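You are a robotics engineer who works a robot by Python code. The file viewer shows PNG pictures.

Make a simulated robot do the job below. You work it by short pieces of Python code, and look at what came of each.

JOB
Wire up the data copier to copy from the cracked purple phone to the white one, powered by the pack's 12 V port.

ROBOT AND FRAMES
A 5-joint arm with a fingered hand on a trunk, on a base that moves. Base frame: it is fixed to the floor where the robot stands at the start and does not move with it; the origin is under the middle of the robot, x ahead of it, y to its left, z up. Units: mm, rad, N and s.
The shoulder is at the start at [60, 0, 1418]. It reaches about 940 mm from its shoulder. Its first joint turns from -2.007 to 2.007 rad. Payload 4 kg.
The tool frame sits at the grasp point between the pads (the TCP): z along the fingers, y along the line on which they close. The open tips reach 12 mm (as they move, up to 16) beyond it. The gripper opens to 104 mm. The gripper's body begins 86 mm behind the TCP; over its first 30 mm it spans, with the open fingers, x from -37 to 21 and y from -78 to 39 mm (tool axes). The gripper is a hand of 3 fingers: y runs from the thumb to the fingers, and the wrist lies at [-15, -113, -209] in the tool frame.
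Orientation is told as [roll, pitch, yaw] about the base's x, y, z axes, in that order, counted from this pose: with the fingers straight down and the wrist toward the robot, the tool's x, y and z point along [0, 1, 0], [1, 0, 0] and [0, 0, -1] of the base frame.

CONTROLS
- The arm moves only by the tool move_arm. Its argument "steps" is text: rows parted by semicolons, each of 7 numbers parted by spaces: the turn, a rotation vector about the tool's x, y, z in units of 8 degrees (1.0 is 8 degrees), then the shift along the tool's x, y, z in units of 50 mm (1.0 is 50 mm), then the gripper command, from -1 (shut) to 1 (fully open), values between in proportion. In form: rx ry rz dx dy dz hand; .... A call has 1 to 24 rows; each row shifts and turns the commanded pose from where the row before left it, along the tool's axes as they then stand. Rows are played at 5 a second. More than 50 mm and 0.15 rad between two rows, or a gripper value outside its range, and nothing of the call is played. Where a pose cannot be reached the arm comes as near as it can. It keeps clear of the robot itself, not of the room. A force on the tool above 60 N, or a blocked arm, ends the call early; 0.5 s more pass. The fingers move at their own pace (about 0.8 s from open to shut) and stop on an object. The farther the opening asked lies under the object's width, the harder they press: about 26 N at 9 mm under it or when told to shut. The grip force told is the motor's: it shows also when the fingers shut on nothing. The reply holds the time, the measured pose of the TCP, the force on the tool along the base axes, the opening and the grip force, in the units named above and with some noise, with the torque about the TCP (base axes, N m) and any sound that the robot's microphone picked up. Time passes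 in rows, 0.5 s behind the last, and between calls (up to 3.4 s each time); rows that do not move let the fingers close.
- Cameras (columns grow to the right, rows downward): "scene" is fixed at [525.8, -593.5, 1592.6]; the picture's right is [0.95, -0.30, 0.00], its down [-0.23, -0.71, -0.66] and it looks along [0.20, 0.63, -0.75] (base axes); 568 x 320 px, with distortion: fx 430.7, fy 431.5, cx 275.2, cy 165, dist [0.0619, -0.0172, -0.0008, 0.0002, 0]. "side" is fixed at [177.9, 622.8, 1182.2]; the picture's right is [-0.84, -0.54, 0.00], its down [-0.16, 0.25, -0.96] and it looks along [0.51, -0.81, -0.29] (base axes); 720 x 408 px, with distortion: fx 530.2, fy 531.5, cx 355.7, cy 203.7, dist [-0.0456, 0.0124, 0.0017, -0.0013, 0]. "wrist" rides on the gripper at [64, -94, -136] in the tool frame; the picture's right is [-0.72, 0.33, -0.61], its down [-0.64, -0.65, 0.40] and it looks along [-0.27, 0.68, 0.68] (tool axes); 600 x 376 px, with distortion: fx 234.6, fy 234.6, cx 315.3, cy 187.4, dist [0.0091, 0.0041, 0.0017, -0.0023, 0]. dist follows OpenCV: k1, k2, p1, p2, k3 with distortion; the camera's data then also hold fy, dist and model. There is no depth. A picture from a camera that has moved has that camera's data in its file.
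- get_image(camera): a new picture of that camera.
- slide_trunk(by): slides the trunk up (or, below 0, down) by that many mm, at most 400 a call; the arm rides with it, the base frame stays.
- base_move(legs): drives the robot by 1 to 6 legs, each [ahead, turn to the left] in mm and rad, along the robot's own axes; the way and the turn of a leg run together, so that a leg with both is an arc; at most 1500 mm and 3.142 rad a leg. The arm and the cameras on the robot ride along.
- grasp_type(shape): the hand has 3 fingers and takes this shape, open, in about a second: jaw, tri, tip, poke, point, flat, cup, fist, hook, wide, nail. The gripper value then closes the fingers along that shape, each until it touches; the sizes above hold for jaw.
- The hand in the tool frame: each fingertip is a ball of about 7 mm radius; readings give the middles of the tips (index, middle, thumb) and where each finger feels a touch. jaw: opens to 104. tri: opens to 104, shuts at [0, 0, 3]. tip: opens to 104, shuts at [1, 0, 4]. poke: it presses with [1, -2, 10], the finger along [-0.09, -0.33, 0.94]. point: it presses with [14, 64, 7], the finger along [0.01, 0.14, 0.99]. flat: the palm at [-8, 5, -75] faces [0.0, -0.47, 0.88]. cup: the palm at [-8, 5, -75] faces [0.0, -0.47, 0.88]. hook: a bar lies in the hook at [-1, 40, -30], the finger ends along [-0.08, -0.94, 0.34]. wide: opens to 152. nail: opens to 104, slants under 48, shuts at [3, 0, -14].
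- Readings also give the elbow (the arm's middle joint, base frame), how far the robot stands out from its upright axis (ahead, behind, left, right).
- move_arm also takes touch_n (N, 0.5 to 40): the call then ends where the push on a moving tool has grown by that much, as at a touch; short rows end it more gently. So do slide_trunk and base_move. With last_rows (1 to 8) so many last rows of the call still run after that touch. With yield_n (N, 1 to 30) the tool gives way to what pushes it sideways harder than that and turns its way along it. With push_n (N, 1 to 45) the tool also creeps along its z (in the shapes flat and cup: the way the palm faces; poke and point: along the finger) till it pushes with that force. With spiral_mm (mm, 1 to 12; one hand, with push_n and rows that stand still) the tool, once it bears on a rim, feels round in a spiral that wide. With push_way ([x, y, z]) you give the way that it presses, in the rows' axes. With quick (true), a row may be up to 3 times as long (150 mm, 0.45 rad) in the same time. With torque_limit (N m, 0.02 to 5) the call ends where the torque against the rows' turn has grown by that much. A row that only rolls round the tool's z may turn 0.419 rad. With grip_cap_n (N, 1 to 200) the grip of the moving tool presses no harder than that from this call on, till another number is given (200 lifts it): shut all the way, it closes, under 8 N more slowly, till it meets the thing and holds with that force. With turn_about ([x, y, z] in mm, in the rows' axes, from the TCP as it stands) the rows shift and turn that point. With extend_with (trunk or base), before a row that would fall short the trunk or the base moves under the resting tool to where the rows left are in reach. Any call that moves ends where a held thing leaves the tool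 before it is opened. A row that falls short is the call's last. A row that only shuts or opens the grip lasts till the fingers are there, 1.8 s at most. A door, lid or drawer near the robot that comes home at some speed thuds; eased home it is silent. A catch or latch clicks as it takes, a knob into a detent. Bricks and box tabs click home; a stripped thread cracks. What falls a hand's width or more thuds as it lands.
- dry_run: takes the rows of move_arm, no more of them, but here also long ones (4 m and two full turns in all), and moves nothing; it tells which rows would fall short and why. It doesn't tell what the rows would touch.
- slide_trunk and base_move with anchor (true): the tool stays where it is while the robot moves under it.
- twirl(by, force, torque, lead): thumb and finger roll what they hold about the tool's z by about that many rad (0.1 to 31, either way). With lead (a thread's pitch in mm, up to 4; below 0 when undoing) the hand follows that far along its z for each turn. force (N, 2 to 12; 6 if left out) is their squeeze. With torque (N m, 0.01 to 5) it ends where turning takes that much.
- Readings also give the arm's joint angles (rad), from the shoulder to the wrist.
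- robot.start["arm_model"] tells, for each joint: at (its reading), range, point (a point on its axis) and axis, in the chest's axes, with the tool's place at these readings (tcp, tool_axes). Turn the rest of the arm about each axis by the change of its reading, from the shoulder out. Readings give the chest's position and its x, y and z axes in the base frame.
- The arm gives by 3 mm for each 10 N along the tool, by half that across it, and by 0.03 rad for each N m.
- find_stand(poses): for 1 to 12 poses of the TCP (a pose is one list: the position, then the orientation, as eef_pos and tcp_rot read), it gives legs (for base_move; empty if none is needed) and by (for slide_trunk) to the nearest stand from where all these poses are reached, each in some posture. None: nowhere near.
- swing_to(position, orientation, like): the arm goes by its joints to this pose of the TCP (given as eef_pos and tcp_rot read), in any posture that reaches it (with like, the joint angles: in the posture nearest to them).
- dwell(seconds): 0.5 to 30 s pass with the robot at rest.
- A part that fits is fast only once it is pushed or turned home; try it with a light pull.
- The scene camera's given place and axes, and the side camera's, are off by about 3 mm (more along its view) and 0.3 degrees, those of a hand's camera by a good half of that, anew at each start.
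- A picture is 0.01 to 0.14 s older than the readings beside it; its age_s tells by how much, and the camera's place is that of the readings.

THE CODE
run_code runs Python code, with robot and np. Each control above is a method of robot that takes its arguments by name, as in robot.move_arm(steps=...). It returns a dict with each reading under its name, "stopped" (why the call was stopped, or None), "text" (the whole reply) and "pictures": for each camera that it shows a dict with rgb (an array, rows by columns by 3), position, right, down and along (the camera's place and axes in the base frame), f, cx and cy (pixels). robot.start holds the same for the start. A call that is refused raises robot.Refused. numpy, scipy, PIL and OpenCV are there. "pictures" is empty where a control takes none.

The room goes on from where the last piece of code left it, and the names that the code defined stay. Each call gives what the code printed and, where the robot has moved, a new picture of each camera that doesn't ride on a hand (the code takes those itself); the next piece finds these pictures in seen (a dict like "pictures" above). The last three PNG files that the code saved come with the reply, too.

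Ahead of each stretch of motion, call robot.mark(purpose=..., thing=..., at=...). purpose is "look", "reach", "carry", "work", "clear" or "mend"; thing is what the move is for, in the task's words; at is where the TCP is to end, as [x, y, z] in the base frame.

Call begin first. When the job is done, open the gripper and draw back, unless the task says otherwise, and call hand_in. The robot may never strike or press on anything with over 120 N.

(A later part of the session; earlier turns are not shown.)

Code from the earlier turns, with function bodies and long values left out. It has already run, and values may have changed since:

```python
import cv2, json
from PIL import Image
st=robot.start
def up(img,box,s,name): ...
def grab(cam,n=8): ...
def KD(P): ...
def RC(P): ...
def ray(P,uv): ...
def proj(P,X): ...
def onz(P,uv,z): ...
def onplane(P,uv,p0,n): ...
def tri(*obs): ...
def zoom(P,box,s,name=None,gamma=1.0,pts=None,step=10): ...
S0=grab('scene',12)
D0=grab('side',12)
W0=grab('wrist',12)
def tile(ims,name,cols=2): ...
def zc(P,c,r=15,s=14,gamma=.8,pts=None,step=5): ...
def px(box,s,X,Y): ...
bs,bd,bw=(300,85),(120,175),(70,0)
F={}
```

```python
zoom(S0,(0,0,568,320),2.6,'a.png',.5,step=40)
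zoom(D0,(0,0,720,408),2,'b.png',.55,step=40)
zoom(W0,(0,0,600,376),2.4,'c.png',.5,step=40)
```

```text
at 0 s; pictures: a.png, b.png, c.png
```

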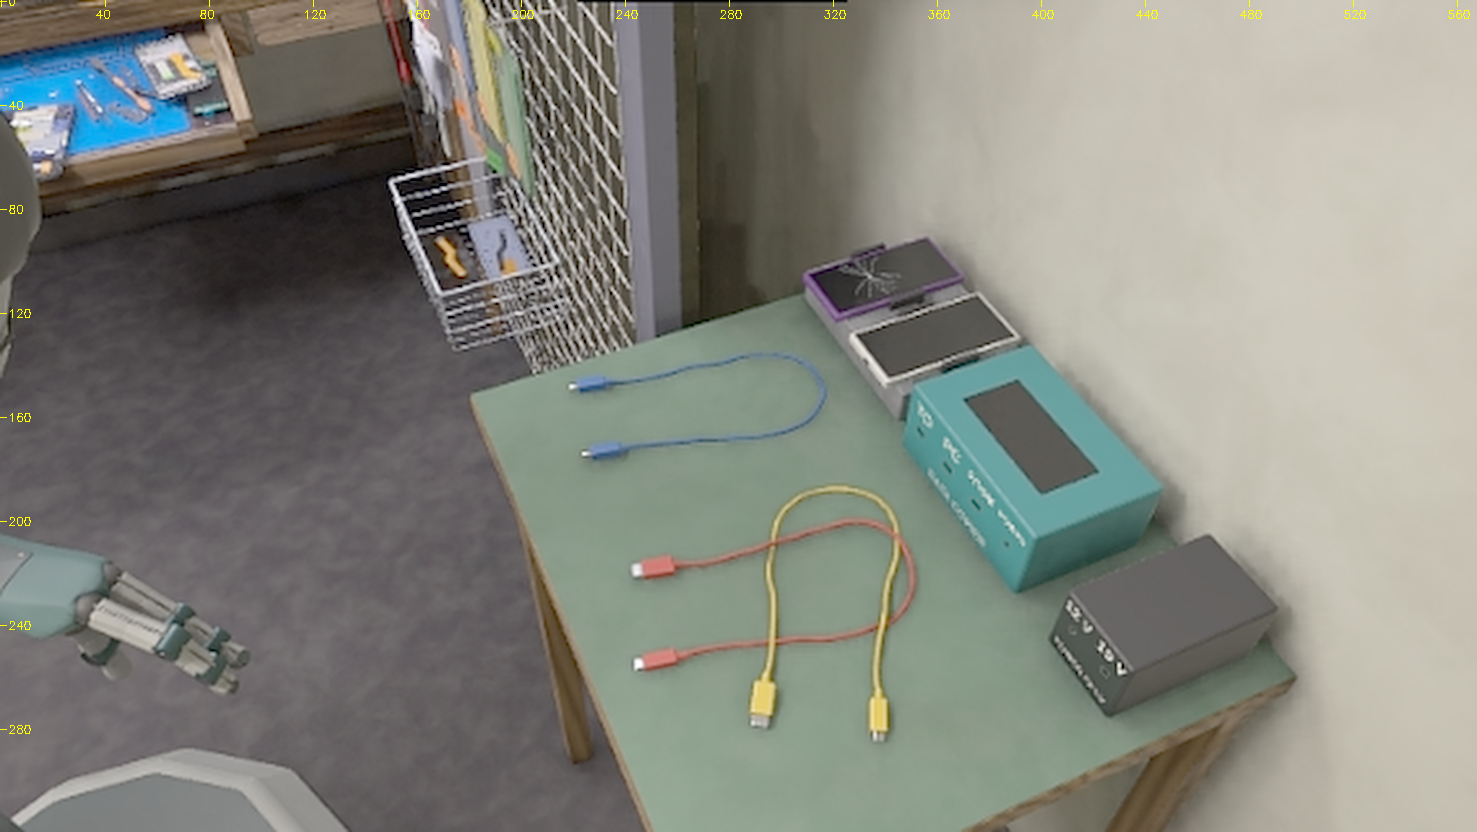

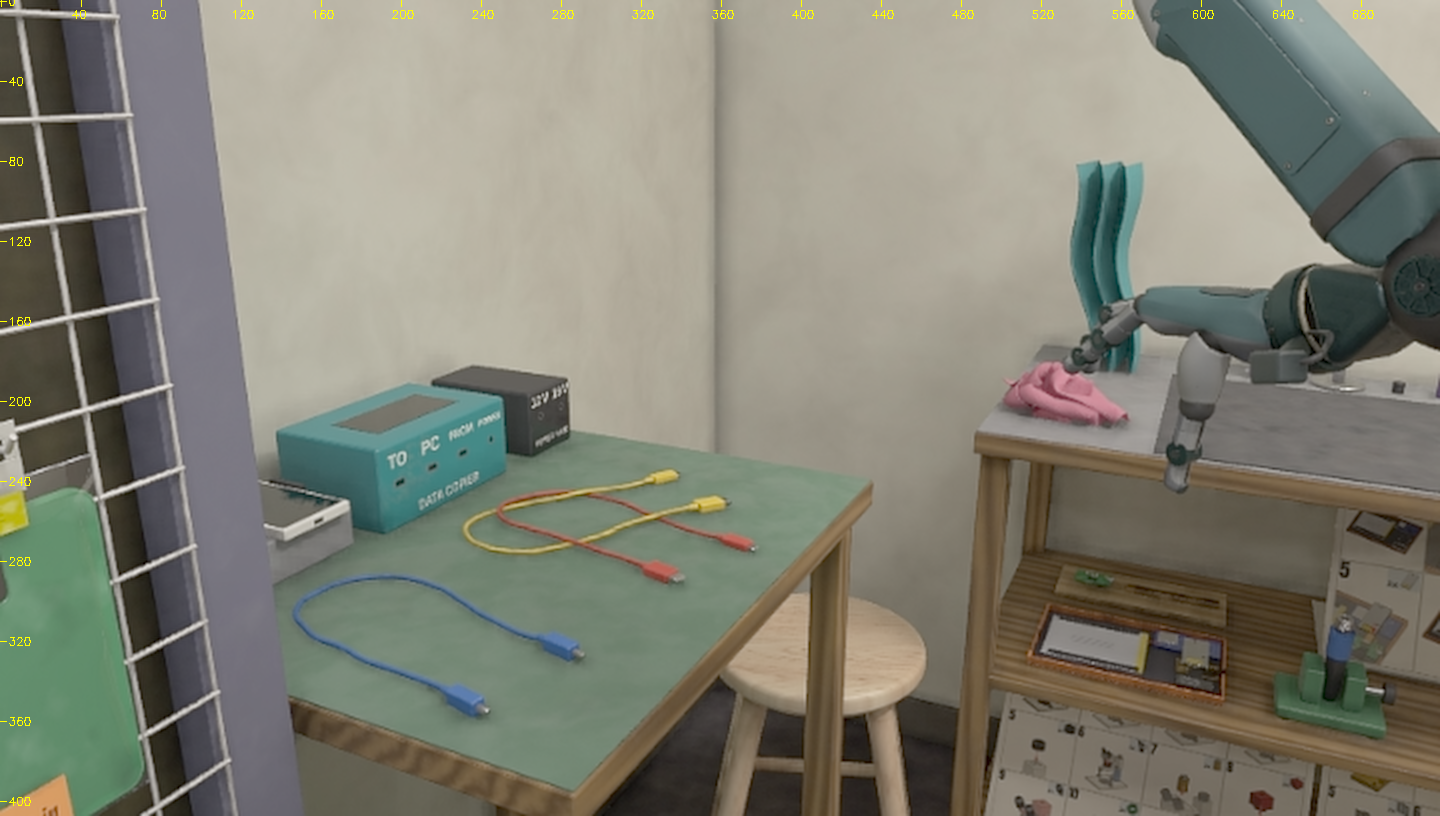

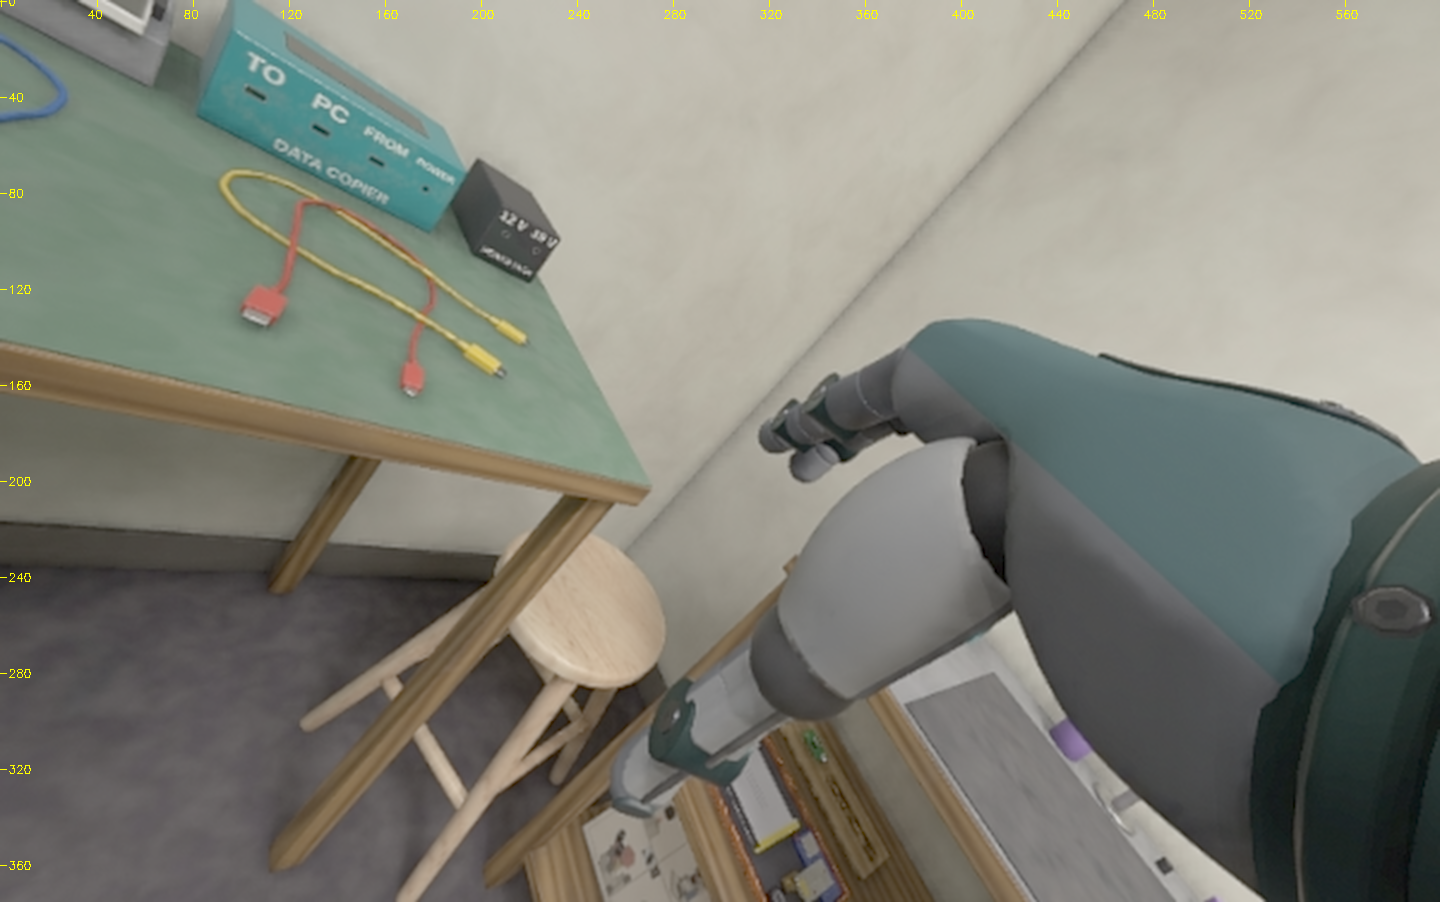

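```python
s=lambda X,Y:(X/2.6-.5,Y/2.6-.5); d=lambda X,Y:(X/2-.5,Y/2-.5); w=lambda X,Y:(X/2.4-.5,Y/2.4-.5)
print('tab FL',tri((S0,s(471,396)),(D0,d(574,795))))
print('tab FR',tri((W0,w(651,487)),(D0,d(873,481))))
print('tab BR',onz(S0,s(1296,679),781),'left edge',onz(S0,s(800,295),781))
print('stool top',tri((W0,w(582,608)),(D0,d(822,645))))
for p in [(305,727),(402,900),(557,780),(283,866),(493,884),(281,591),(0,565),(495,580)]: print('floor W',p,onz(W0,w(*p),0))
print('bench corner',tri((W0,w(787,563)),(D0,d(976,432))))
for p in [(976,432),(1440,500),(1042,346)]: print(p,onz(D0,d(*p),760))
print('leg FL',onz(S0,s(580,762),0))
# post: intersect vertical planes
for ps,pd in [((637,340),(185,470)),((678,330),(252,470))]:
    o1,d1=ray(S0,s(*ps));o2,d2=ray(D0,d(*pd))
    t=np.linalg.solve(np.array([d1[:2],-d2[:2]]).T,(o2-o1)[:2]); print('post',o1+t[0]*d1,o2+t[1]*d2)
for z in (150,250,350):
    print(z,[onz(S0,s(*p),z)[:2] for p in [(15,818),(60,775),(187,749),(292,768),(345,828)]])
for z in (500,600,700,800): print('basket',z,[onz(S0,s(*p),z)[:2] for p in [(390,181),(440,292),(560,262),(485,160)]])
print('far bench',[onz(S0,s(*p),0)[:2] for p in [(40,250),(410,175)]],[onz(S0,s(*p),600)[:2] for p in [(40,180),(255,135)]])
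print('purple',[onz(S0,px(bs,6,*p),831) for p in [(55,122),(130,221),(345,37),(427,128)]])
print(robot.find_stand(poses=[[890,-90,825,0,0,0]])['text'])
```

```text
tab FL (array([530.16, 214.73, 777.69]), [[1.5, -1.5], [4.2, 1.9]])
tab FR (array([ 601.59, -361.13,  776.12]), [[0.8, -1.3], [0.5, 1.6]])
tab BR [1103.4  -302.12  781.  ] left edge [888.83 248.54 781.  ]
stool top (array([ 731.24, -535.57,  448.29]), [[1.1, -3.9], [3.2, 4.3]])
floor W (305, 727) [ 802.12 -340.01    0.  ]
floor W (402, 900) [ 533.05 -477.59    0.  ]
floor W (557, 780) [ 665.11 -758.68    0.  ]
floor W (283, 866) [ 609.72 -331.94    0.  ]
floor W (493, 884) [ 521.19 -612.01    0.  ]
floor W (281, 591) [1059.14 -285.12    0.  ]
floor W (0, 565) [1065.33   21.22    0.  ]
floor W (495, 580) [1147.07 -692.11    0.  ]
bench corner (array([ 557.31, -571.99,  772.04]), [[1.8, -3.7], [1.8, 4.7]])
(976, 432) [ 584.95 -641.28  760.  ]
(1440, 500) [  76.26 -687.75  760.  ]
(1042, 346) [  647.18 -1158.07   760.  ]
leg FL [557.17 179.44   0.  ]
post [720.58 317.73 699.67] [720.58 317.73 979.61]
post [753.12 256.35 761.32] [753.12 256.35 954.09]
150 [array([-153.39,  260.95]), array([-103.74,  305.08]), array([ 53.38, 291.  ]), array([185.27, 218.71]), array([245.2 , 113.44])]
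250 [array([-106.31,  201.72]), array([-60.1 , 242.79]), array([ 86.12, 229.68]), array([208.87, 162.4 ]), array([264.65,  64.43])]
350 [array([-59.23, 142.49]), array([-16.46, 180.5 ]), array([118.87, 168.37]), array([232.48, 106.1 ]), array([284.1 ,  15.43])]
basket 500 [array([481.74, 993.86]), array([517.36, 704.43]), array([697.81, 717.99]), array([ 636.49, 1005.74])]
basket 600 [array([485.78, 848.57]), array([518.13, 585.64]), array([682.06, 597.96]), array([626.36, 859.37])]
basket 700 [array([489.81, 703.29]), array([518.9 , 466.84]), array([666.32, 477.92]), array([616.23, 713.  ])]
basket 800 [array([493.84, 558.01]), array([519.68, 348.05]), array([650.58, 357.89]), array([606.1 , 566.63])]
far bench [array([-281.6 , 1685.95]), array([ 509.02, 1730.11])] [array([ 12.83, 992.84]), array([ 307.08, 1022.74])]
purple [array([881.6 , 225.93, 831.  ]), array([889.58, 155.36, 831.  ]), array([1029.74,  240.53,  831.  ]), array([1037.56,  171.18,  831.  ])]
legs: [[0.0, -0.321], [237.2, 0.0], [0.0, -0.202]]
by: -200.0
at 0 s; pictures: scene, side
```

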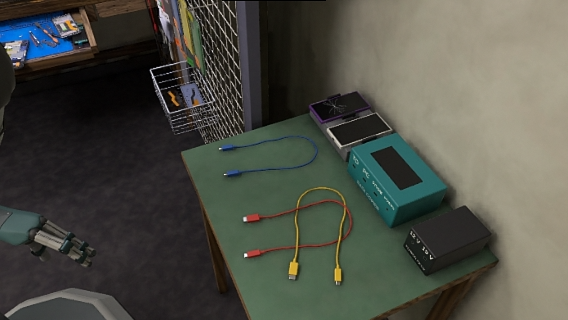

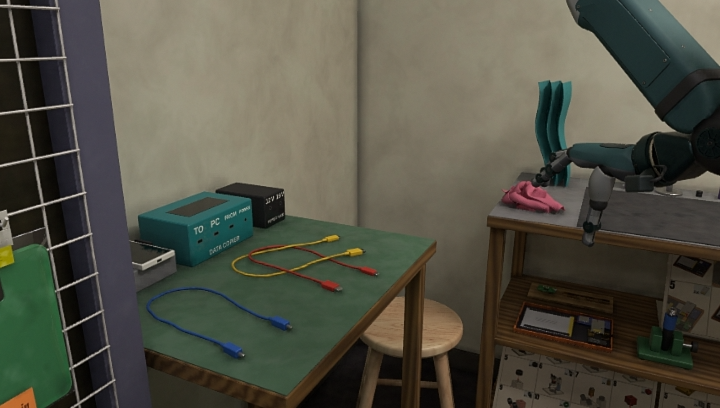

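```python
from scipy.optimize import least_squares
from scipy.spatial.transform import Rotation as Rot
def adj(P,v):
    Q=dict(P); R=Rot.from_rotvec(v[3:]).as_matrix()@RC(P).T
    Q['position']=np.array(P['position'])+v[:3]; Q['right'],Q['down'],Q['along']=R.T; return Q
names=[k for k in F if len(F[k])>1]
cams=[S0,D0,W0]
X0=np.array([tri(*F[k])[0] for k in names])
def res(p):
    cs=[adj(c,p[6*i:6*i+6]) for i,c in enumerate(cams)]; X=p[18:].reshape(-1,3); r=[]
    for i in range(3):
        sc=.6 if i==2 else 1
        r+=list(p[6*i:6*i+3]/(2.5*sc))+list(p[6*i+3:6*i+6]/(np.radians(.25)*sc))
    for k,x in zip(names,X):
        sg=.15 if k in('TO','PC','FROM','POWER','12V','19V','white') else .5
        for P,uv in F[k]:
            i=[j for j,c in enumerate(cams) if c is P][0]; r+=list((proj(cs[i],x)[0]-uv)/sg)
    Z={k:x for k,x in zip(names,X)}
    r+=[(Z[k][2]-Z['TO'][2])/.1 for k in('PC','FROM','POWER')]+[(Z['12V'][2]-Z['19V'][2])/.2]
    r+=[(Z['b1'][2]-Z['b2'][2])/.7,(Z['rA'][2]-Z['yA'][2])/.7,(Z['rC'][2]-Z['yC'][2])/.7,(Z['copTL'][2]-Z['copTRback'][2])/1]
    return np.array(r)
sol=least_squares(res,np.r_[np.zeros(18),X0.ravel()],x_scale='jac',loss='soft_l1')
print(sol.cost); CV=sol.x[:18].reshape(3,6); print(CV[:,:3],np.degrees(CV[:,3:]))
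PT={k:x for k,x in zip(names,sol.x[18:].reshape(-1,3))}
for k in PT: print(k,PT[k])
S,D,W=[adj(c,v) for c,v in zip(cams,CV)]

AM=st['arm_model']; JI=[0,1,3,5,6]
q0=np.array(AM['at'])[JI]; PTS=np.array(AM['point'])[JI]; AX=np.array(AM['axis'])[JI]; AX/=np.linalg.norm(AX,axis=1)[:,None]
LIM=np.array(AM['range'])[JI]; T0=np.array(AM['tcp']); R0=np.array(AM['tool_axes']).T; u_,_,v_=np.linalg.svd(R0); R0=u_@v_
def Rz(a): return Rot.from_rotvec([0,0,a]).as_matrix()
def fk(q,base):  # base=(x,y,heading,chest z)
    R=Rz(base[2]); t=np.array([base[0],base[1],base[3]]); js=[]
    for i in range(5):
        js.append(R@PTS[i]+t)
        Ri=Rot.from_rotvec(AX[i]*(q[i]-q0[i])).as_matrix()
        t=t+R@(PTS[i]-Ri@PTS[i]); R=R@Ri
    return R@T0+t,R@R0,js
RB=np.array([[0,1,0],[1,0,0],[0,0,-1.]]).T
def rpy2R(r): return Rot.from_euler('xyz',r).as_matrix()@RB
def R2rpy(R): return Rot.from_matrix(R@RB.T).as_euler('xyz')
print(rpy2R(st['tcp_rot']).T,R0.T)
A_T=R0.T@AX[4]; W_T=R0.T@(PTS[3]-T0); print(A_T,W_T,np.cross(PTS[4]-PTS[3],AX[4]))
Rw=rpy2R(st['tcp_rot']); print(Rw.T@(W0['position']-st['eef_pos']),RC(W0)@Rw)
```

```text
20.5474417081125
[[ 1.27  0.85  1.38]
 [ 0.08 -0.56 -1.73]
 [-0.46 -0.09  0.08]] [[ 0.11 -0.05 -0.16]
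 [ 0.22  0.32 -0.2 ]
 [ 0.23 -0.03  0.05]]
TO [914.94   0.54 821.76]
PC [920.26 -45.06 821.76]
FROM [925.61 -90.97 821.77]
POWER [ 930.66 -136.65  821.76]
12V [ 940.86 -227.06  821.3 ]
19V [ 945.55 -267.25  821.33]
white [903.47 101.02 821.97]
copTL [914.4   24.01 859.93]
copTR [ 936.58 -160.9   859.96]
copBL [913.22  25.05 778.96]
copBR [ 936.66 -161.61  777.37]
copTRback [1060.38 -145.88  860.54]
copTLback [1038.65   39.31  860.27]
packTL [ 941.54 -207.9   850.44]
packTR [ 951.46 -286.    849.64]
packBL [ 940.42 -208.25  778.53]
packBR [ 950.55 -285.36  777.52]
whiteL [901.34 136.24 827.23]
whiteR [907.79  64.16 827.27]
b1 [647.13 188.6  788.3 ]
b2 [639.14  99.19 788.44]
rA [649.95 -42.48 786.44]
rC [ 627.32 -130.49  784.43]
yA [ 694.28 -190.7   786.53]
yC [ 776.83 -230.86  784.44]
[[ 0.55  0.83  0.05]
 [ 0.72 -0.51  0.47]
 [ 0.42 -0.22 -0.88]] [[ 0.55  0.83  0.05]
 [ 0.72 -0.51  0.47]
 [ 0.42 -0.22 -0.88]]
[0.  0.6 0.8] [ -15.09 -113.41 -209.26] [0.03 0.02 0.02]
[  63.99  -95.41 -136.43] [[-0.72  0.33 -0.61]
 [-0.64 -0.65  0.4 ]
 [-0.27  0.68  0.68]]
at 0 s; pictures: none, as the robot has not moved
```

```python
from scipy.ndimage import gaussian_filter
ZT=777.5
def chroma(img,col):
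    r,g,b=[img[...,i]+4 for i in range(3)]; s_=r+g+b
    return {'b':(b-g)/s_,'r':(r-g)/s_,'y':(r+g*.3-b*1.3)/s_}[col]
def polymask(uvs,box,ss=8):
    x0,y0,x1,y1=box; m=np.zeros(((y1-y0)*ss,(x1-x0)*ss),np.uint8)
    for uv in uvs:
        h=cv2.convexHull(np.round(((uv-[x0,y0]+.5)*ss-.5)*16).astype(np.int32)); cv2.fillConvexPoly(m,h,255,cv2.LINE_AA,4)
    return cv2.resize(m.astype(np.float32)/255,(x1-x0,y1-y0),interpolation=cv2.INTER_AREA)
def boxpts(c,R,L,Wd,H): return np.array([c+R@np.array([a*L/2,b*Wd/2,e*H/2]) for a in(-1,1) for b in(-1,1) for e in(-1,1)])
def conepts(c,R,x0,r0,x1,r1):
    t=np.linspace(0,2*np.pi,12,endpoint=False)
    return np.array([c+R@np.array([x,r*np.cos(a),r*np.sin(a)]) for x,r in((x0,r0),(x1,r1)) for a in t])
def fitplug(col,c,yaw,dims,views,free_dims=True,sig=.7):
    data=[]
    for P in views:
        uv=proj(P,boxpts(c,Rz(yaw),dims[0]+12,dims[1]+10,dims[2]+6)); 
        box=(int(uv[:,0].min())-1,int(uv[:,1].min())-1,int(uv[:,0].max())+3,int(uv[:,1].max())+3)
        ch=chroma(P['f32'][box[1]:box[3],box[0]:box[2]],col); lo=np.percentile(ch,30); hi=np.percentile(ch,88)
        data.append((P,box,np.clip((ch-lo)/(hi-lo),0,1)))
    def f(p):
        dm=p[4:7] if free_dims else dims; R=Rz(p[3]); r=[]
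        for P,box,a in data:
            m=polymask([proj(P,boxpts(p[:3],R,*dm)),proj(P,conepts(p[:3],R,-dm[0]/2,2.8,-dm[0]/2-14,1.8))],box)
            r.append((gaussian_filter(m,sig)-a).ravel())
        return np.concatenate(r)
    p=np.r_[c,yaw,dims]; st_=np.array([.3,.3,.3,.02,.4,.4,.4])
    for it in range(12):
        r=f(p); J=np.array([(f(p+e)-f(p-e))/2 for e in np.diag(st_)]).T
        p=p+st_*np.linalg.solve(J.T@J+1e-3*np.eye(7),-J.T@r)
    return p,np.sqrt((f(p)**2).mean())
PL={}
for k,yw,dm in [('b1',195,(26,11,11)),('b2',195,(26,11,11)),('rA',195,(26,16,9)),('rC',195,(26,13,7)),('yA',-112,(26,16,9)),('yC',-105,(26,13,7))]:
    p,e=fitplug(k[0],PT[k]-[0,0,dm[2]/2],np.radians(yw),dm,[S,D] if k[0]=='b' else [S,D,W])
    PL[k]=p; print(k,p[:3],np.degrees(p[3]).round(1),p[4:],round(e,3))
# cable lengths
def plen(pts): X=np.array([onz(S,(170+x/4-.5,70+y/4-.5),ZT+3) for x,y in pts]); return np.linalg.norm(np.diff(X,axis=0),axis=1).sum(),X[:,:2].round().tolist()
print(plen([(252,307),(330,303),(400,283),(490,265),(550,273),(588,320),(565,362),(500,390),(400,398),(278,409)]))
print(plen([(357,590),(430,582),(510,555),(630,520),(700,545),(728,610),(690,675),(600,702),(500,710),(360,730)]))
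print(plen([(497,768),(508,700),(503,600),(520,515),(560,478),(610,470),(670,487),(700,550),(680,660),(668,750),(672,790)]))
```

```text
b1 [648.38 188.8  784.1 ] 175.3 [28.81 10.59 10.52] 0.113
b2 [640.36  99.4  783.91] 177.7 [27.74 10.41 11.14] 0.102
rA [652.56 -44.23 782.29] 171.5 [29.92 17.69  5.21] 0.143
rC [ 628.91 -131.32  781.69] 176.5 [30.62 13.34  6.16] 0.098
yA [ 696.66 -189.51  782.15] -118.3 [30.8  20.14  8.27] 0.154
yC [ 779.03 -229.52  780.91] -110.1 [30.88 15.51  9.29] 0.145
(np.float64(481.37471661554724), [[662.0, 192.0], [712.0, 180.0], [761.0, 183.0], [824.0, 181.0], [859.0, 161.0], [868.0, 113.0], [840.0, 83.0], [793.0, 74.0], [731.0, 86.0], [656.0, 101.0]])
(np.float64(490.98806439453733), [[664.0, -44.0], [706.0, -52.0], [756.0, -48.0], [832.0, -46.0], [863.0, -75.0], [860.0, -121.0], [822.0, -154.0], [769.0, -155.0], [716.0, -143.0], [641.0, -131.0]])
(np.float64(478.41301509491007), [[703.0, -175.0], [722.0, -138.0], [741.0, -76.0], [771.0, -23.0], [804.0, -4.0], [835.0, -7.0], [864.0, -30.0], [862.0, -78.0], [821.0, -143.0], [793.0, -193.0], [785.0, -215.0]])
at 0 s; pictures: none, as the robot has not moved
```

```python
UP=np.array([0,0,1.])
def dirv(a): return np.array([np.cos(a),np.sin(a),0])
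def gripR(yaw,th,side):
    d=dirv(yaw); w_=np.cross(UP,d); z=np.sin(th)*d-np.cos(th)*UP; y=side*w_
    return np.array([np.cross(y,z),y,z]).T
L1=np.linalg.norm(PTS[2]-PTS[1]);L2=np.linalg.norm(PTS[3]-PTS[2])
def elev(v,h): return np.arctan2(v[2],v@h)
h0=dirv(-q0[0]); e1=elev(PTS[2]-PTS[1],h0); e2=elev(PTS[3]-PTS[2],h0); e3=elev(AX[4],h0)
def wrap(a): return (a+np.pi)%(2*np.pi)-np.pi
def shoulder(base): return np.array([base[0],base[1],base[3]])+Rz(base[2])@PTS[1]
def ik(p,R,base):
    Wp=p+R@W_T; sh=shoulder(base); v=Wp-sh; az=np.arctan2(v[1],v[0]); h=dirv(az); n=np.cross(UP,h)
    r=np.hypot(v[0],v[1]); dd=np.hypot(r,v[2]); c=(dd*dd-L1*L1-L2*L2)/(2*L1*L2)
    if abs(c)>1: return None,9
    el=np.arccos(c); E1=np.arctan2(v[2],r)+np.arctan2(L2*np.sin(el),L1+L2*np.cos(el)); E2=E1-el
    a=R@A_T; E3=np.arctan2(a[2],a@h)
    if E3>np.pi/2: E3-=2*np.pi
    q=np.array([wrap(base[2]-az),q0[1]+e1-E1,q0[2]+(e2-e1)-(E2-E1),q0[3]+(e3-e2)-(E3-E2),0])
    _,Rr,_=fk(q,base); ax=Rr@A_T; x0=Rr[:,0]-ax*(Rr[:,0]@ax); x1=R[:,0]
    q[4]=np.arctan2(np.cross(x0,x1)@ax,x0@x1)
    return q,np.arcsin(a@n)
def inlim(q,m=.03): return q is not None and np.all(q>LIM[:,0]+m) and np.all(q<LIM[:,1]-m)
print(ik(T0+[0,0,1418],R0,(0,0,0,1418)),L1,L2)
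DY=np.radians(6.6); DI=dirv(DY); WI=np.cross(UP,DI)
PORT={k:PT[k].copy() for k in('TO','FROM','POWER','12V','white')}
PORT['purple']=PT['white']+WI*91
def stands(p,R):
    Wp=p+R@W_T; a=R@A_T; out=[]
    for sg in(1,-1):
        az=np.arctan2(sg*a[1],sg*a[0]); ok=[]
        for r in range(100,700,10):
            sh=Wp-r*dirv(az)
            if sh[0]>480: continue
            zs=[z for z in range(900,1478,20) if inlim(ik(p,R,(sh[0]-60*np.cos(az),sh[1]-60*np.sin(az),az,z))[0])]
            if zs: ok.append((sh[:2].round().tolist(),min(zs),max(zs)))
        if ok: out.append(('fwd' if sg>0 else 'back',round(np.degrees(az)),'W',Wp.round().tolist(),ok[0],ok[-1]))
    return out
for th in (35,50):
  print('theta',th)
  for k in PL:
    for side in(1,-1):
        o=stands(PL[k][:3],gripR(PL[k][3],np.radians(th),side))
        if o: print(k,side,o)
  for k in PORT:
    for side in(1,-1):
        o=stands(PORT[k]-18*DI,gripR(DY,np.radians(th),side))
        if o: print(k,side,o)
```

```text
(array([ 0.56,  1.68,  2.33, -2.01,  0.05]), np.float64(0.00013931318645926655)) 341.42537984162806 356.6165167234967
theta 35
b1 1 [('back', 48, 'W', [765.0, 293.0, 964.0], ([477.0, -27.0], 900, 1460), ([317.0, -205.0], 1020, 1140))]
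b1 -1 [('back', -57, 'W', [771.0, 65.0, 947.0], ([475.0, 529.0], 900, 1360), ([411.0, 630.0], 1000, 1120))]
b2 1 [('back', 50, 'W', [752.0, 208.0, 964.0], ([479.0, -123.0], 900, 1460), ([326.0, -308.0], 1020, 1140))]
b2 -1 [('back', -55, 'W', [768.0, -19.0, 947.0], ([476.0, 399.0], 900, 1420), ([384.0, 530.0], 1000, 1120))]
rA 1 [('back', 44, 'W', [776.0, 52.0, 962.0], ([475.0, -241.0], 900, 1460), ([295.0, -415.0], 1020, 1140))]
rA -1 [('back', -61, 'W', [767.0, -176.0, 945.0], ([478.0, 350.0], 900, 1300), ([444.0, 411.0], 1000, 1120))]
rC 1 [('back', 49, 'W', [743.0, -25.0, 962.0], ([475.0, -335.0], 900, 1460), ([306.0, -532.0], 1020, 1140))]
rC -1 [('back', -56, 'W', [754.0, -253.0, 944.0], ([476.0, 163.0], 900, 1420), ([382.0, 304.0], 1000, 1120))]
yA 1 [('fwd', -66, 'W', [648.0, -41.0, 962.0], ([478.0, 332.0], 900, 1460), ([362.0, 587.0], 900, 1060))]
yA -1 [('back', 9, 'W', [859.0, -127.0, 945.0], ([474.0, -188.0], 900, 1460), ([198.0, -232.0], 1000, 1120))]
yC 1 [('fwd', -57, 'W', [709.0, -89.0, 961.0], ([477.0, 272.0], 900, 1460), ([337.0, 491.0], 900, 1060))]
yC -1 [('back', 17, 'W', [931.0, -144.0, 944.0], ([472.0, -286.0], 900, 1440), ([291.0, -342.0], 1000, 1120))]
TO 1 [('fwd', 59, 'W', [803.0, -127.0, 1002.0], ([477.0, -677.0], 900, 1280), ([451.0, -720.0], 900, 1100))]
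TO -1 [('fwd', -46, 'W', [753.0, 96.0, 985.0], ([475.0, 384.0], 900, 1460), ([274.0, 593.0], 900, 1080))]
FROM 1 [('fwd', 59, 'W', [814.0, -218.0, 1002.0], ([477.0, -786.0], 900, 1220), ([462.0, -812.0], 900, 1100))]
FROM -1 [('fwd', -46, 'W', [763.0, 4.0, 985.0], ([479.0, 300.0], 900, 1460), ([285.0, 502.0], 900, 1080))]
POWER 1 [('fwd', 59, 'W', [819.0, -264.0, 1002.0], ([477.0, -840.0], 900, 1180), ([467.0, -857.0], 900, 1100))]
POWER -1 [('fwd', -46, 'W', [768.0, -41.0, 985.0], ([477.0, 261.0], 900, 1460), ([290.0, 456.0], 900, 1080))]
12V 1 [('fwd', 59, 'W', [829.0, -354.0, 1001.0], ([477.0, -948.0], 900, 1100), ([477.0, -948.0], 900, 1100))]
12V -1 [('fwd', -46, 'W', [778.0, -132.0, 984.0], ([473.0, 185.0], 900, 1460), ([300.0, 366.0], 900, 1080))]
white 1 [('fwd', 59, 'W', [792.0, -26.0, 1002.0], ([475.0, -559.0], 900, 1320), ([440.0, -620.0], 900, 1100))]
white -1 [('fwd', -46, 'W', [741.0, 196.0, 985.0], ([478.0, 470.0], 900, 1460), ([263.0, 694.0], 900, 1080))]
purple 1 [('fwd', 59, 'W', [781.0, 64.0, 1002.0], ([475.0, -452.0], 900, 1340), ([429.0, -529.0], 900, 1100))]
purple -1 [('fwd', -46, 'W', [731.0, 287.0, 985.0], ([474.0, 553.0], 900, 1460), ([252.0, 784.0], 900, 1080))]
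theta 50
b1 1 [('back', 40, 'W', [808.0, 289.0, 930.0], ([477.0, 14.0], 900, 1460), ([308.0, -127.0], 1100, 1120))]
b1 -1 [('back', -49, 'W', [808.0, 62.0, 907.0], ([476.0, 448.0], 900, 1380), ([384.0, 554.0], 1080, 1100))]
b2 1 [('back', 42, 'W', [795.0, 207.0, 930.0], ([477.0, -82.0], 900, 1460), ([314.0, -230.0], 1100, 1120))]
b2 -1 [('back', -47, 'W', [806.0, -21.0, 907.0], ([477.0, 329.0], 900, 1400), ([361.0, 453.0], 1060, 1100))]
rA 1 [('back', 36, 'W', [818.0, 46.0, 928.0], ([479.0, -201.0], 900, 1460), ([292.0, -336.0], 1100, 1120))]
rA -1 [('back', -53, 'W', [804.0, -182.0, 905.0], ([479.0, 250.0], 900, 1340), ([413.0, 338.0], 1060, 1100))]
rC 1 [('back', 41, 'W', [786.0, -27.0, 928.0], ([477.0, -296.0], 900, 1460), ([296.0, -454.0], 1100, 1120))]
rC -1 [('back', -48, 'W', [792.0, -255.0, 905.0], ([477.0, 95.0], 900, 1420), ([357.0, 228.0], 1060, 1100))]
yA 1 [('fwd', -74, 'W', [668.0, -3.0, 928.0], ([478.0, 650.0], 900, 1080), ([475.0, 659.0], 900, 1020))]
yA -1 [('back', 17, 'W', [877.0, -93.0, 905.0], ([476.0, -218.0], 900, 1460), ([256.0, -286.0], 1060, 1100))]
yC 1 [('fwd', -66, 'W', [724.0, -49.0, 927.0], ([480.0, 488.0], 900, 1280), ([438.0, 579.0], 900, 1020))]
yC -1 [('back', 25, 'W', [944.0, -109.0, 904.0], ([474.0, -332.0], 900, 1360), ([357.0, -388.0], 1060, 1100))]
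TO 1 [('fwd', 51, 'W', [760.0, -132.0, 968.0], ([478.0, -482.0], 900, 1460), ([327.0, -669.0], 900, 1060))]
TO -1 [('fwd', -38, 'W', [715.0, 92.0, 945.0], ([479.0, 276.0], 900, 1460), ([171.0, 516.0], 900, 1040))]
FROM 1 [('fwd', 51, 'W', [771.0, -223.0, 968.0], ([476.0, -589.0], 900, 1460), ([338.0, -760.0], 900, 1060))]
FROM -1 [('fwd', -38, 'W', [726.0, 0.0, 945.0], ([473.0, 197.0], 900, 1460), ([182.0, 424.0], 900, 1040))]
POWER 1 [('fwd', 51, 'W', [776.0, -269.0, 968.0], ([475.0, -642.0], 900, 1460), ([343.0, -806.0], 900, 1060))]
POWER -1 [('fwd', -38, 'W', [731.0, -46.0, 945.0], ([478.0, 151.0], 900, 1460), ([187.0, 379.0], 900, 1040))]
12V 1 [('fwd', 51, 'W', [786.0, -359.0, 967.0], ([479.0, -741.0], 900, 1460), ([353.0, -896.0], 900, 1060))]
12V -1 [('fwd', -38, 'W', [741.0, -136.0, 944.0], ([473.0, 73.0], 900, 1460), ([197.0, 288.0], 900, 1040))]
white 1 [('fwd', 51, 'W', [749.0, -31.0, 968.0], ([479.0, -366.0], 900, 1460), ([316.0, -568.0], 900, 1060))]
white -1 [('fwd', -38, 'W', [704.0, 192.0, 945.0], ([475.0, 370.0], 900, 1460), ([159.0, 616.0], 900, 1040))]
purple 1 [('fwd', 51, 'W', [739.0, 59.0, 968.0], ([475.0, -268.0], 900, 1460), ([306.0, -478.0], 900, 1060))]
purple -1 [('fwd', -38, 'W', [693.0, 282.0, 945.0], ([472.0, 455.0], 900, 1460), ([149.0, 707.0], 900, 1040))]
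at 0 s; pictures: none, as the robot has not moved
```

```python
tile([zoom(S0,(195,235,255,305),9,gamma=.45,step=10),zoom(W0,(100,316,160,376),9,gamma=.5),zoom(W0,(155,316,235,376),8,gamma=.5),zoom(S0,(0,250,140,320),4.6,gamma=.5,step=20)],'a.png',2)
print('FL',tri((S,s(471,396)),(D,d(574,795))),'FR',tri((W,w(651,487)),(D,d(873,481))))
print('bench',tri((W,w(787,563)),(D,d(976,432))))
print('stool',tri((W,w(582,608)),(D,d(822,645))))
```

```text
FL (array([529.87, 217.88, 775.77]), [[0.0, -0.0], [0.1, 0.0]]) FR (array([ 594.04, -353.77,  775.33]), [[-0.1, 0.2], [-0.1, -0.2]])
bench (array([ 548.46, -558.47,  772.05]), [[1.3, -2.5], [1.1, 3.1]])
stool (array([ 724.15, -529.11,  446.68]), [[0.7, -2.4], [1.9, 2.7]])
at 0 s; pictures: a.png
```

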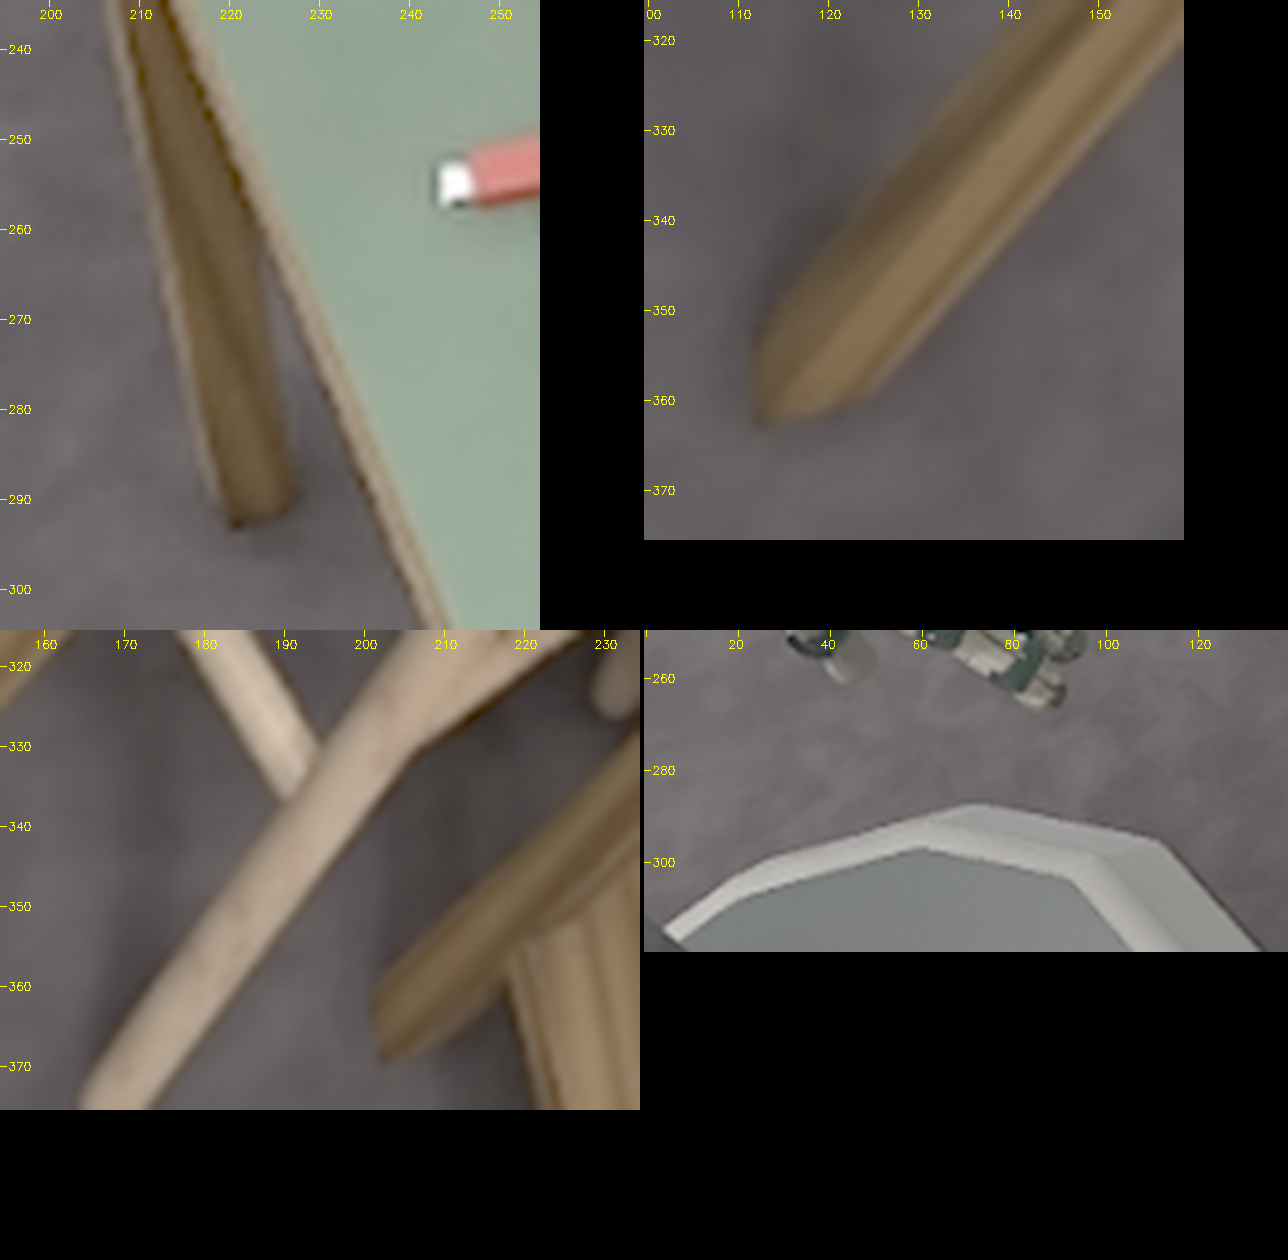

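```python
print('legFL near corner',onz(S,(220.3,293.3),0),onz(S,(227.3,291.3),0))
print('legFR',onz(W,(112,363),0),onz(W,(124.5,360),0),onz(W,(112,352),0))
print('bench leg',onz(W,(202,370),0),onz(W,(201,362),0))
print('stool foot',onz(W,(166,378),0))
# bench front edge from side cam at several heights
for z in (740,760,780): print(z,onz(D,d(976,432),z),onz(D,d(1440,497),z))
for z in (60,100,150,200): print(z,[np.hypot(*onz(S,p,z)[:2]).round() for p in [(71,287),(111,295),(133,319)]],[onz(S,p,z)[:2].round() for p in [(71,287),(111,295),(133,319)]])
for z in (200,250,300): print(z,[np.hypot(*onz(S,p,z)[:2]).round() for p in [(21,303),(60,291),(96,298)]],[onz(S,p,z)[:2].round() for p in [(21,303),(60,291),(96,298)]])
def solve_yaw(p,th,side,base,yaw0):
    # plug heading at which this grip is exactly reachable from this base
    y=yaw0
    for i in range(20):
        R=gripR(y,th,side); Wp=p+R@W_T; v=Wp-shoulder(base); a=R@A_T
        e=wrap(2*(np.arctan2(v[1],v[0])-np.arctan2(a[1],a[0])))/2; y+=e*.7
    return y,ik(p,gripR(y,th,side),base)[0]
for b in [(225,180,0),(230,250,-.4),(250,310,-.6),(280,370,-.7),(245,60,0)]:
  for th in (40,50):
    best=None
    for z in range(1000,1400,10):
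        y,q=solve_yaw(PL['rA'][:3],np.radians(th),-1,(*b,z),PL['rA'][3])
        if q is not None and (best is None or abs(q[3])<abs(best[2][3])): best=(z,round(np.degrees(y-PL['rA'][3])),q)
    print(b,th,best)
```

```text
legFL near corner [552.94 184.43   0.  ] [580.76 183.97   0.  ]
legFR [ 605.32 -313.98    0.  ] [ 606.34 -345.88    0.  ] [ 637.57 -310.22    0.  ]
bench leg [ 516.85 -594.38    0.  ] [ 543.98 -593.23    0.  ]
stool foot [ 523.62 -469.25    0.  ]
740 [ 588.47 -674.32  740.  ] [  65.48 -739.38  740.  ]
760 [ 569.83 -615.45  760.  ] [  70.59 -677.56  760.  ]
780 [ 551.19 -556.58  780.  ] [  75.7  -615.73  780.  ]
60 [np.float64(357.0), np.float64(322.0), np.float64(283.0)] [array([ 27., 356.]), array([166., 276.]), array([234., 159.])]
100 [np.float64(334.0), np.float64(308.0), np.float64(279.0)] [array([ 40., 331.]), array([175., 253.]), array([242., 139.])]
150 [np.float64(305.0), np.float64(293.0), np.float64(276.0)] [array([ 56., 300.]), array([187., 225.]), array([251., 115.])]
200 [np.float64(279.0), np.float64(280.0), np.float64(276.0)] [array([ 72., 269.]), array([199., 197.]), array([261.,  90.])]
200 [np.float64(275.0), np.float64(269.0), np.float64(252.0)] [array([-82., 262.]), array([ 38., 266.]), array([151., 202.])]
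250 [np.float64(239.0), np.float64(242.0), np.float64(239.0)] [array([-60., 232.]), array([ 55., 235.]), array([164., 173.])]
300 [np.float64(204.0), np.float64(217.0), np.float64(229.0)] [array([-38., 201.]), array([ 73., 204.]), array([178., 145.])]
(225, 180, 0) 40 (1170, 32, array([ 0.46,  1.47,  0.93,  1.66, -2.19]))
(225, 180, 0) 50 (1120, 27, array([ 0.46,  1.48,  0.83,  1.87, -2.04]))
(230, 250, -0.4) 40 (1130, 26, array([ 0.15,  1.45,  0.83,  1.78, -2.19]))
(230, 250, -0.4) 50 (1070, 21, array([ 0.15,  1.45,  0.72,  2.  , -2.04]))
(250, 310, -0.6) 40 (1100, 20, array([ 0.06,  1.46,  0.7 ,  1.89, -2.19]))
(250, 310, -0.6) 50 (1030, 15, array([ 0.06,  1.46,  0.57,  2.14, -2.04]))
(280, 370, -0.7) 40 (1050, 13, array([ 0.08,  1.45,  0.56,  2.04, -2.19]))
(280, 370, -0.7) 50 None
(245, 60, 0) 40 (1230, 47, array([ 0.19,  1.47,  1.18,  1.4 , -2.19]))
(245, 60, 0) 50 (1190, 42, array([ 0.19,  1.47,  1.11,  1.59, -2.04]))
at 0 s; pictures: none, as the robot has not moved
```

```python
tile([zoom(W0,(245,270,325,350),8,gamma=.6),zoom(W0,(305,140,385,220),8,gamma=.6),zoom(D0,(565,195,620,250),11,gamma=.6),zoom(D0,(525,140,580,195),11,gamma=.6)],'a.png',2)
print(robot.dry_run(steps="0 0 0 0 0 0.2 1; 0 0.5 0 0 0 0 1; 2 0 0 0 0 0 1"))
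```

```text
{'stopped': None, 'text': 'would fall short: row 2, 3 (row 2: joint 4 at its end (1 is at the shoulder); short by 1.0 mm and 0.07 rad; no clear posture reaches the last pose from here; with extend_with the robot looks for a place from which the rows are in reach)\nfingertips at the last pose, as now bent (base frame): [[366.0, -166.0, 957.0], [358.0, -180.0, 954.0], [266.0, -108.0, 932.0]]', 'would fall short': 'row 2, 3 (row 2: joint 4 at its end (1 is at the shoulder); short by 1.0 mm and 0.07 rad; no clear posture reaches the last pose from here; with extend_with the robot looks for a place from which the rows are in reach)', 'fingertips at the last pose, as now bent (base frame)': [[366.0, -166.0, 957.0], [358.0, -180.0, 954.0], [266.0, -108.0, 932.0]], 'pictures': {}}
at 0 s; pictures: scene, side, a.png
```

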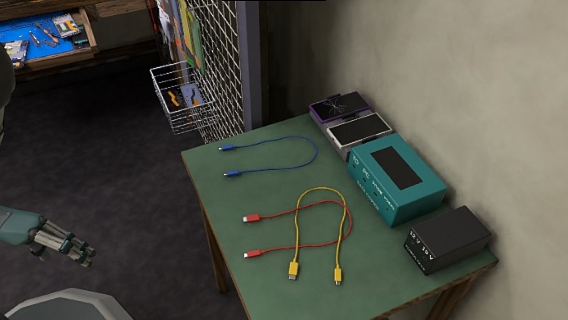

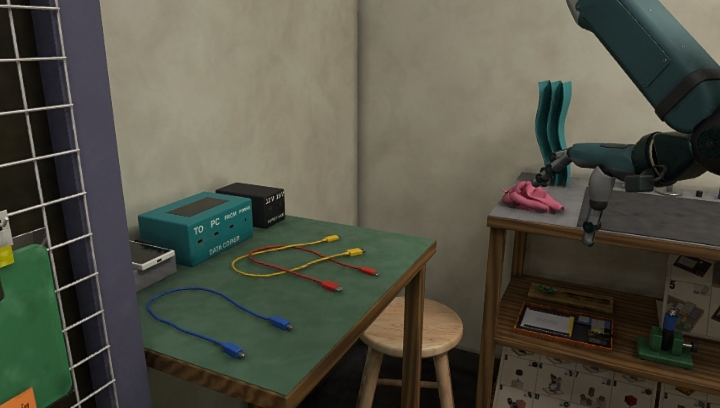

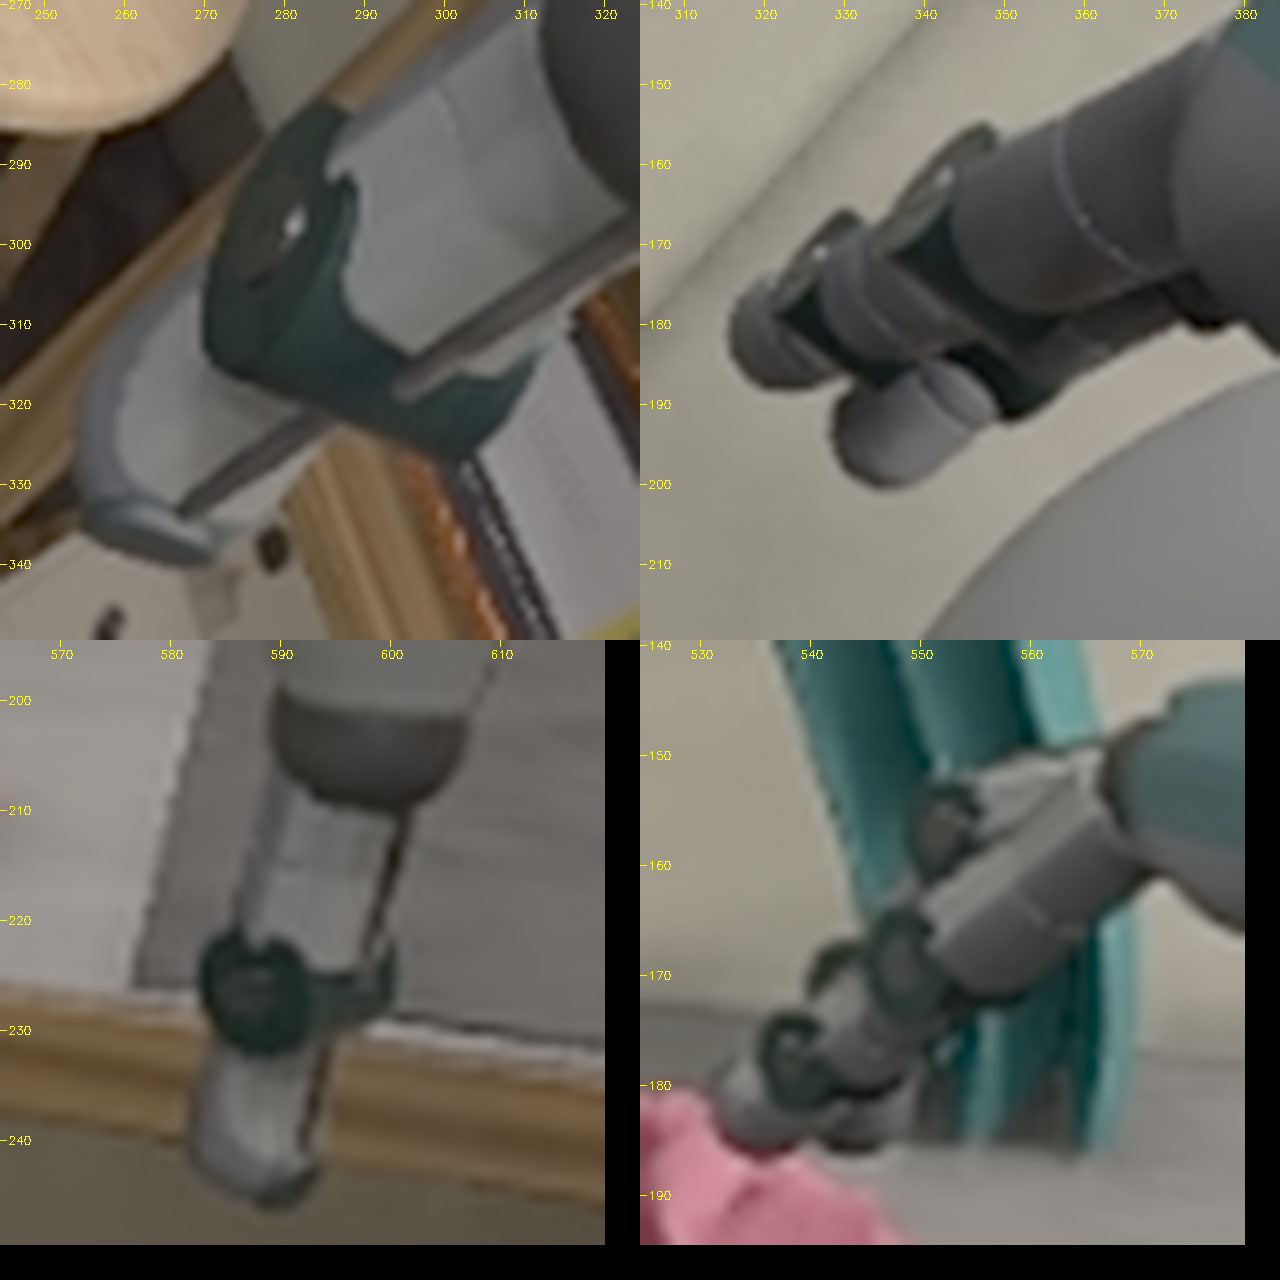

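```python
LOG=[]
def upd(r,show=True):
    global cur
    cur=r; LOG.append({k:v for k,v in r.items() if k not in('pictures',)})
    if show: print(r['text'])
    return r
def getbase(r=None):
    r=r or cur; c=r['chest position']; ax=r['chest axes'][0]
    return (c[0],c[1],np.arctan2(ax[1],ax[0]),c[2])
def getq(r=None): return np.array((r or cur)['joint angles'])[JI]
def getpose(r=None):
    r=r or cur; return np.array(r['eef_pos'],float),rpy2R(r['tcp_rot'])
robot.mark(purpose='reach',thing='red cable, A plug',at=[652,-44,785])
upd(robot.grasp_type(shape='tip'))
upd(robot.base_move(legs=[[0,1.18],[358,0],[0,-1.18]]))
W1=grab('wrist',10); zoom(W1,(0,0,600,376),2.4,'c.png',.7,step=40)
```

```text
time: 0.9
eef_pos: [310.5, -137.7, 955.1]
tcp_rot: [0.057, -0.492, -0.611]
contact_force: [0.3, -0.9, 0.4]
torque: [-0.02, 0.02, 0.04]
opening: 98.5
grip_force: 0.1
shape: tip
fingertips: [[0.7, 58.0, 2.3], [-9.5, -4.0, -42.1], [-0.4, -59.1, 2.3]]
joint angles: [0.562, 1.684, 0.0, 2.328, 0.0, -2.011, 0.054]
elbow: [342.9, -176.9, 1341.6]
trunk travel left (down, up): [-931.0, 59.0]
robot x, y, heading: [-0.7, 2.9, 0.002]
stands out: [426.0, 286.0, 326.0, 326.0]
chest position: [0.2, -0.2, 1418.4]
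chest axes: [[1.0, 0.0, 0.0], [0.0, 1.0, 0.0], [0.0, 0.0, 1.0]]
time: 9.0
eef_pos: [444.4, 191.2, 956.2]
tcp_rot: [0.057, -0.492, -0.611]
contact_force: [-0.1, 0.0, 1.2]
torque: [0.01, 0.0, -0.04]
opening: 98.4
grip_force: 0.0
shape: tip
fingertips: [[0.1, 57.9, 1.5], [-9.1, -3.9, -46.7], [1.0, -60.0, 1.6]]
joint angles: [0.562, 1.686, 0.0, 2.327, 0.0, -2.009, 0.054]
elbow: [476.3, 152.4, 1343.9]
trunk travel left (down, up): [-931.0, 59.0]
robot x, y, heading: [131.9, 328.4, -0.001]
stands out: [426.0, 286.0, 326.0, 326.0]
chest position: [135.7, 329.3, 1417.4]
chest axes: [[1.0, -0.0005, 0.0], [0.0005, 1.0, 0.0001], [0.0, -0.0001, 1.0]]
at 9 s; pictures: scene, side, c.png
```

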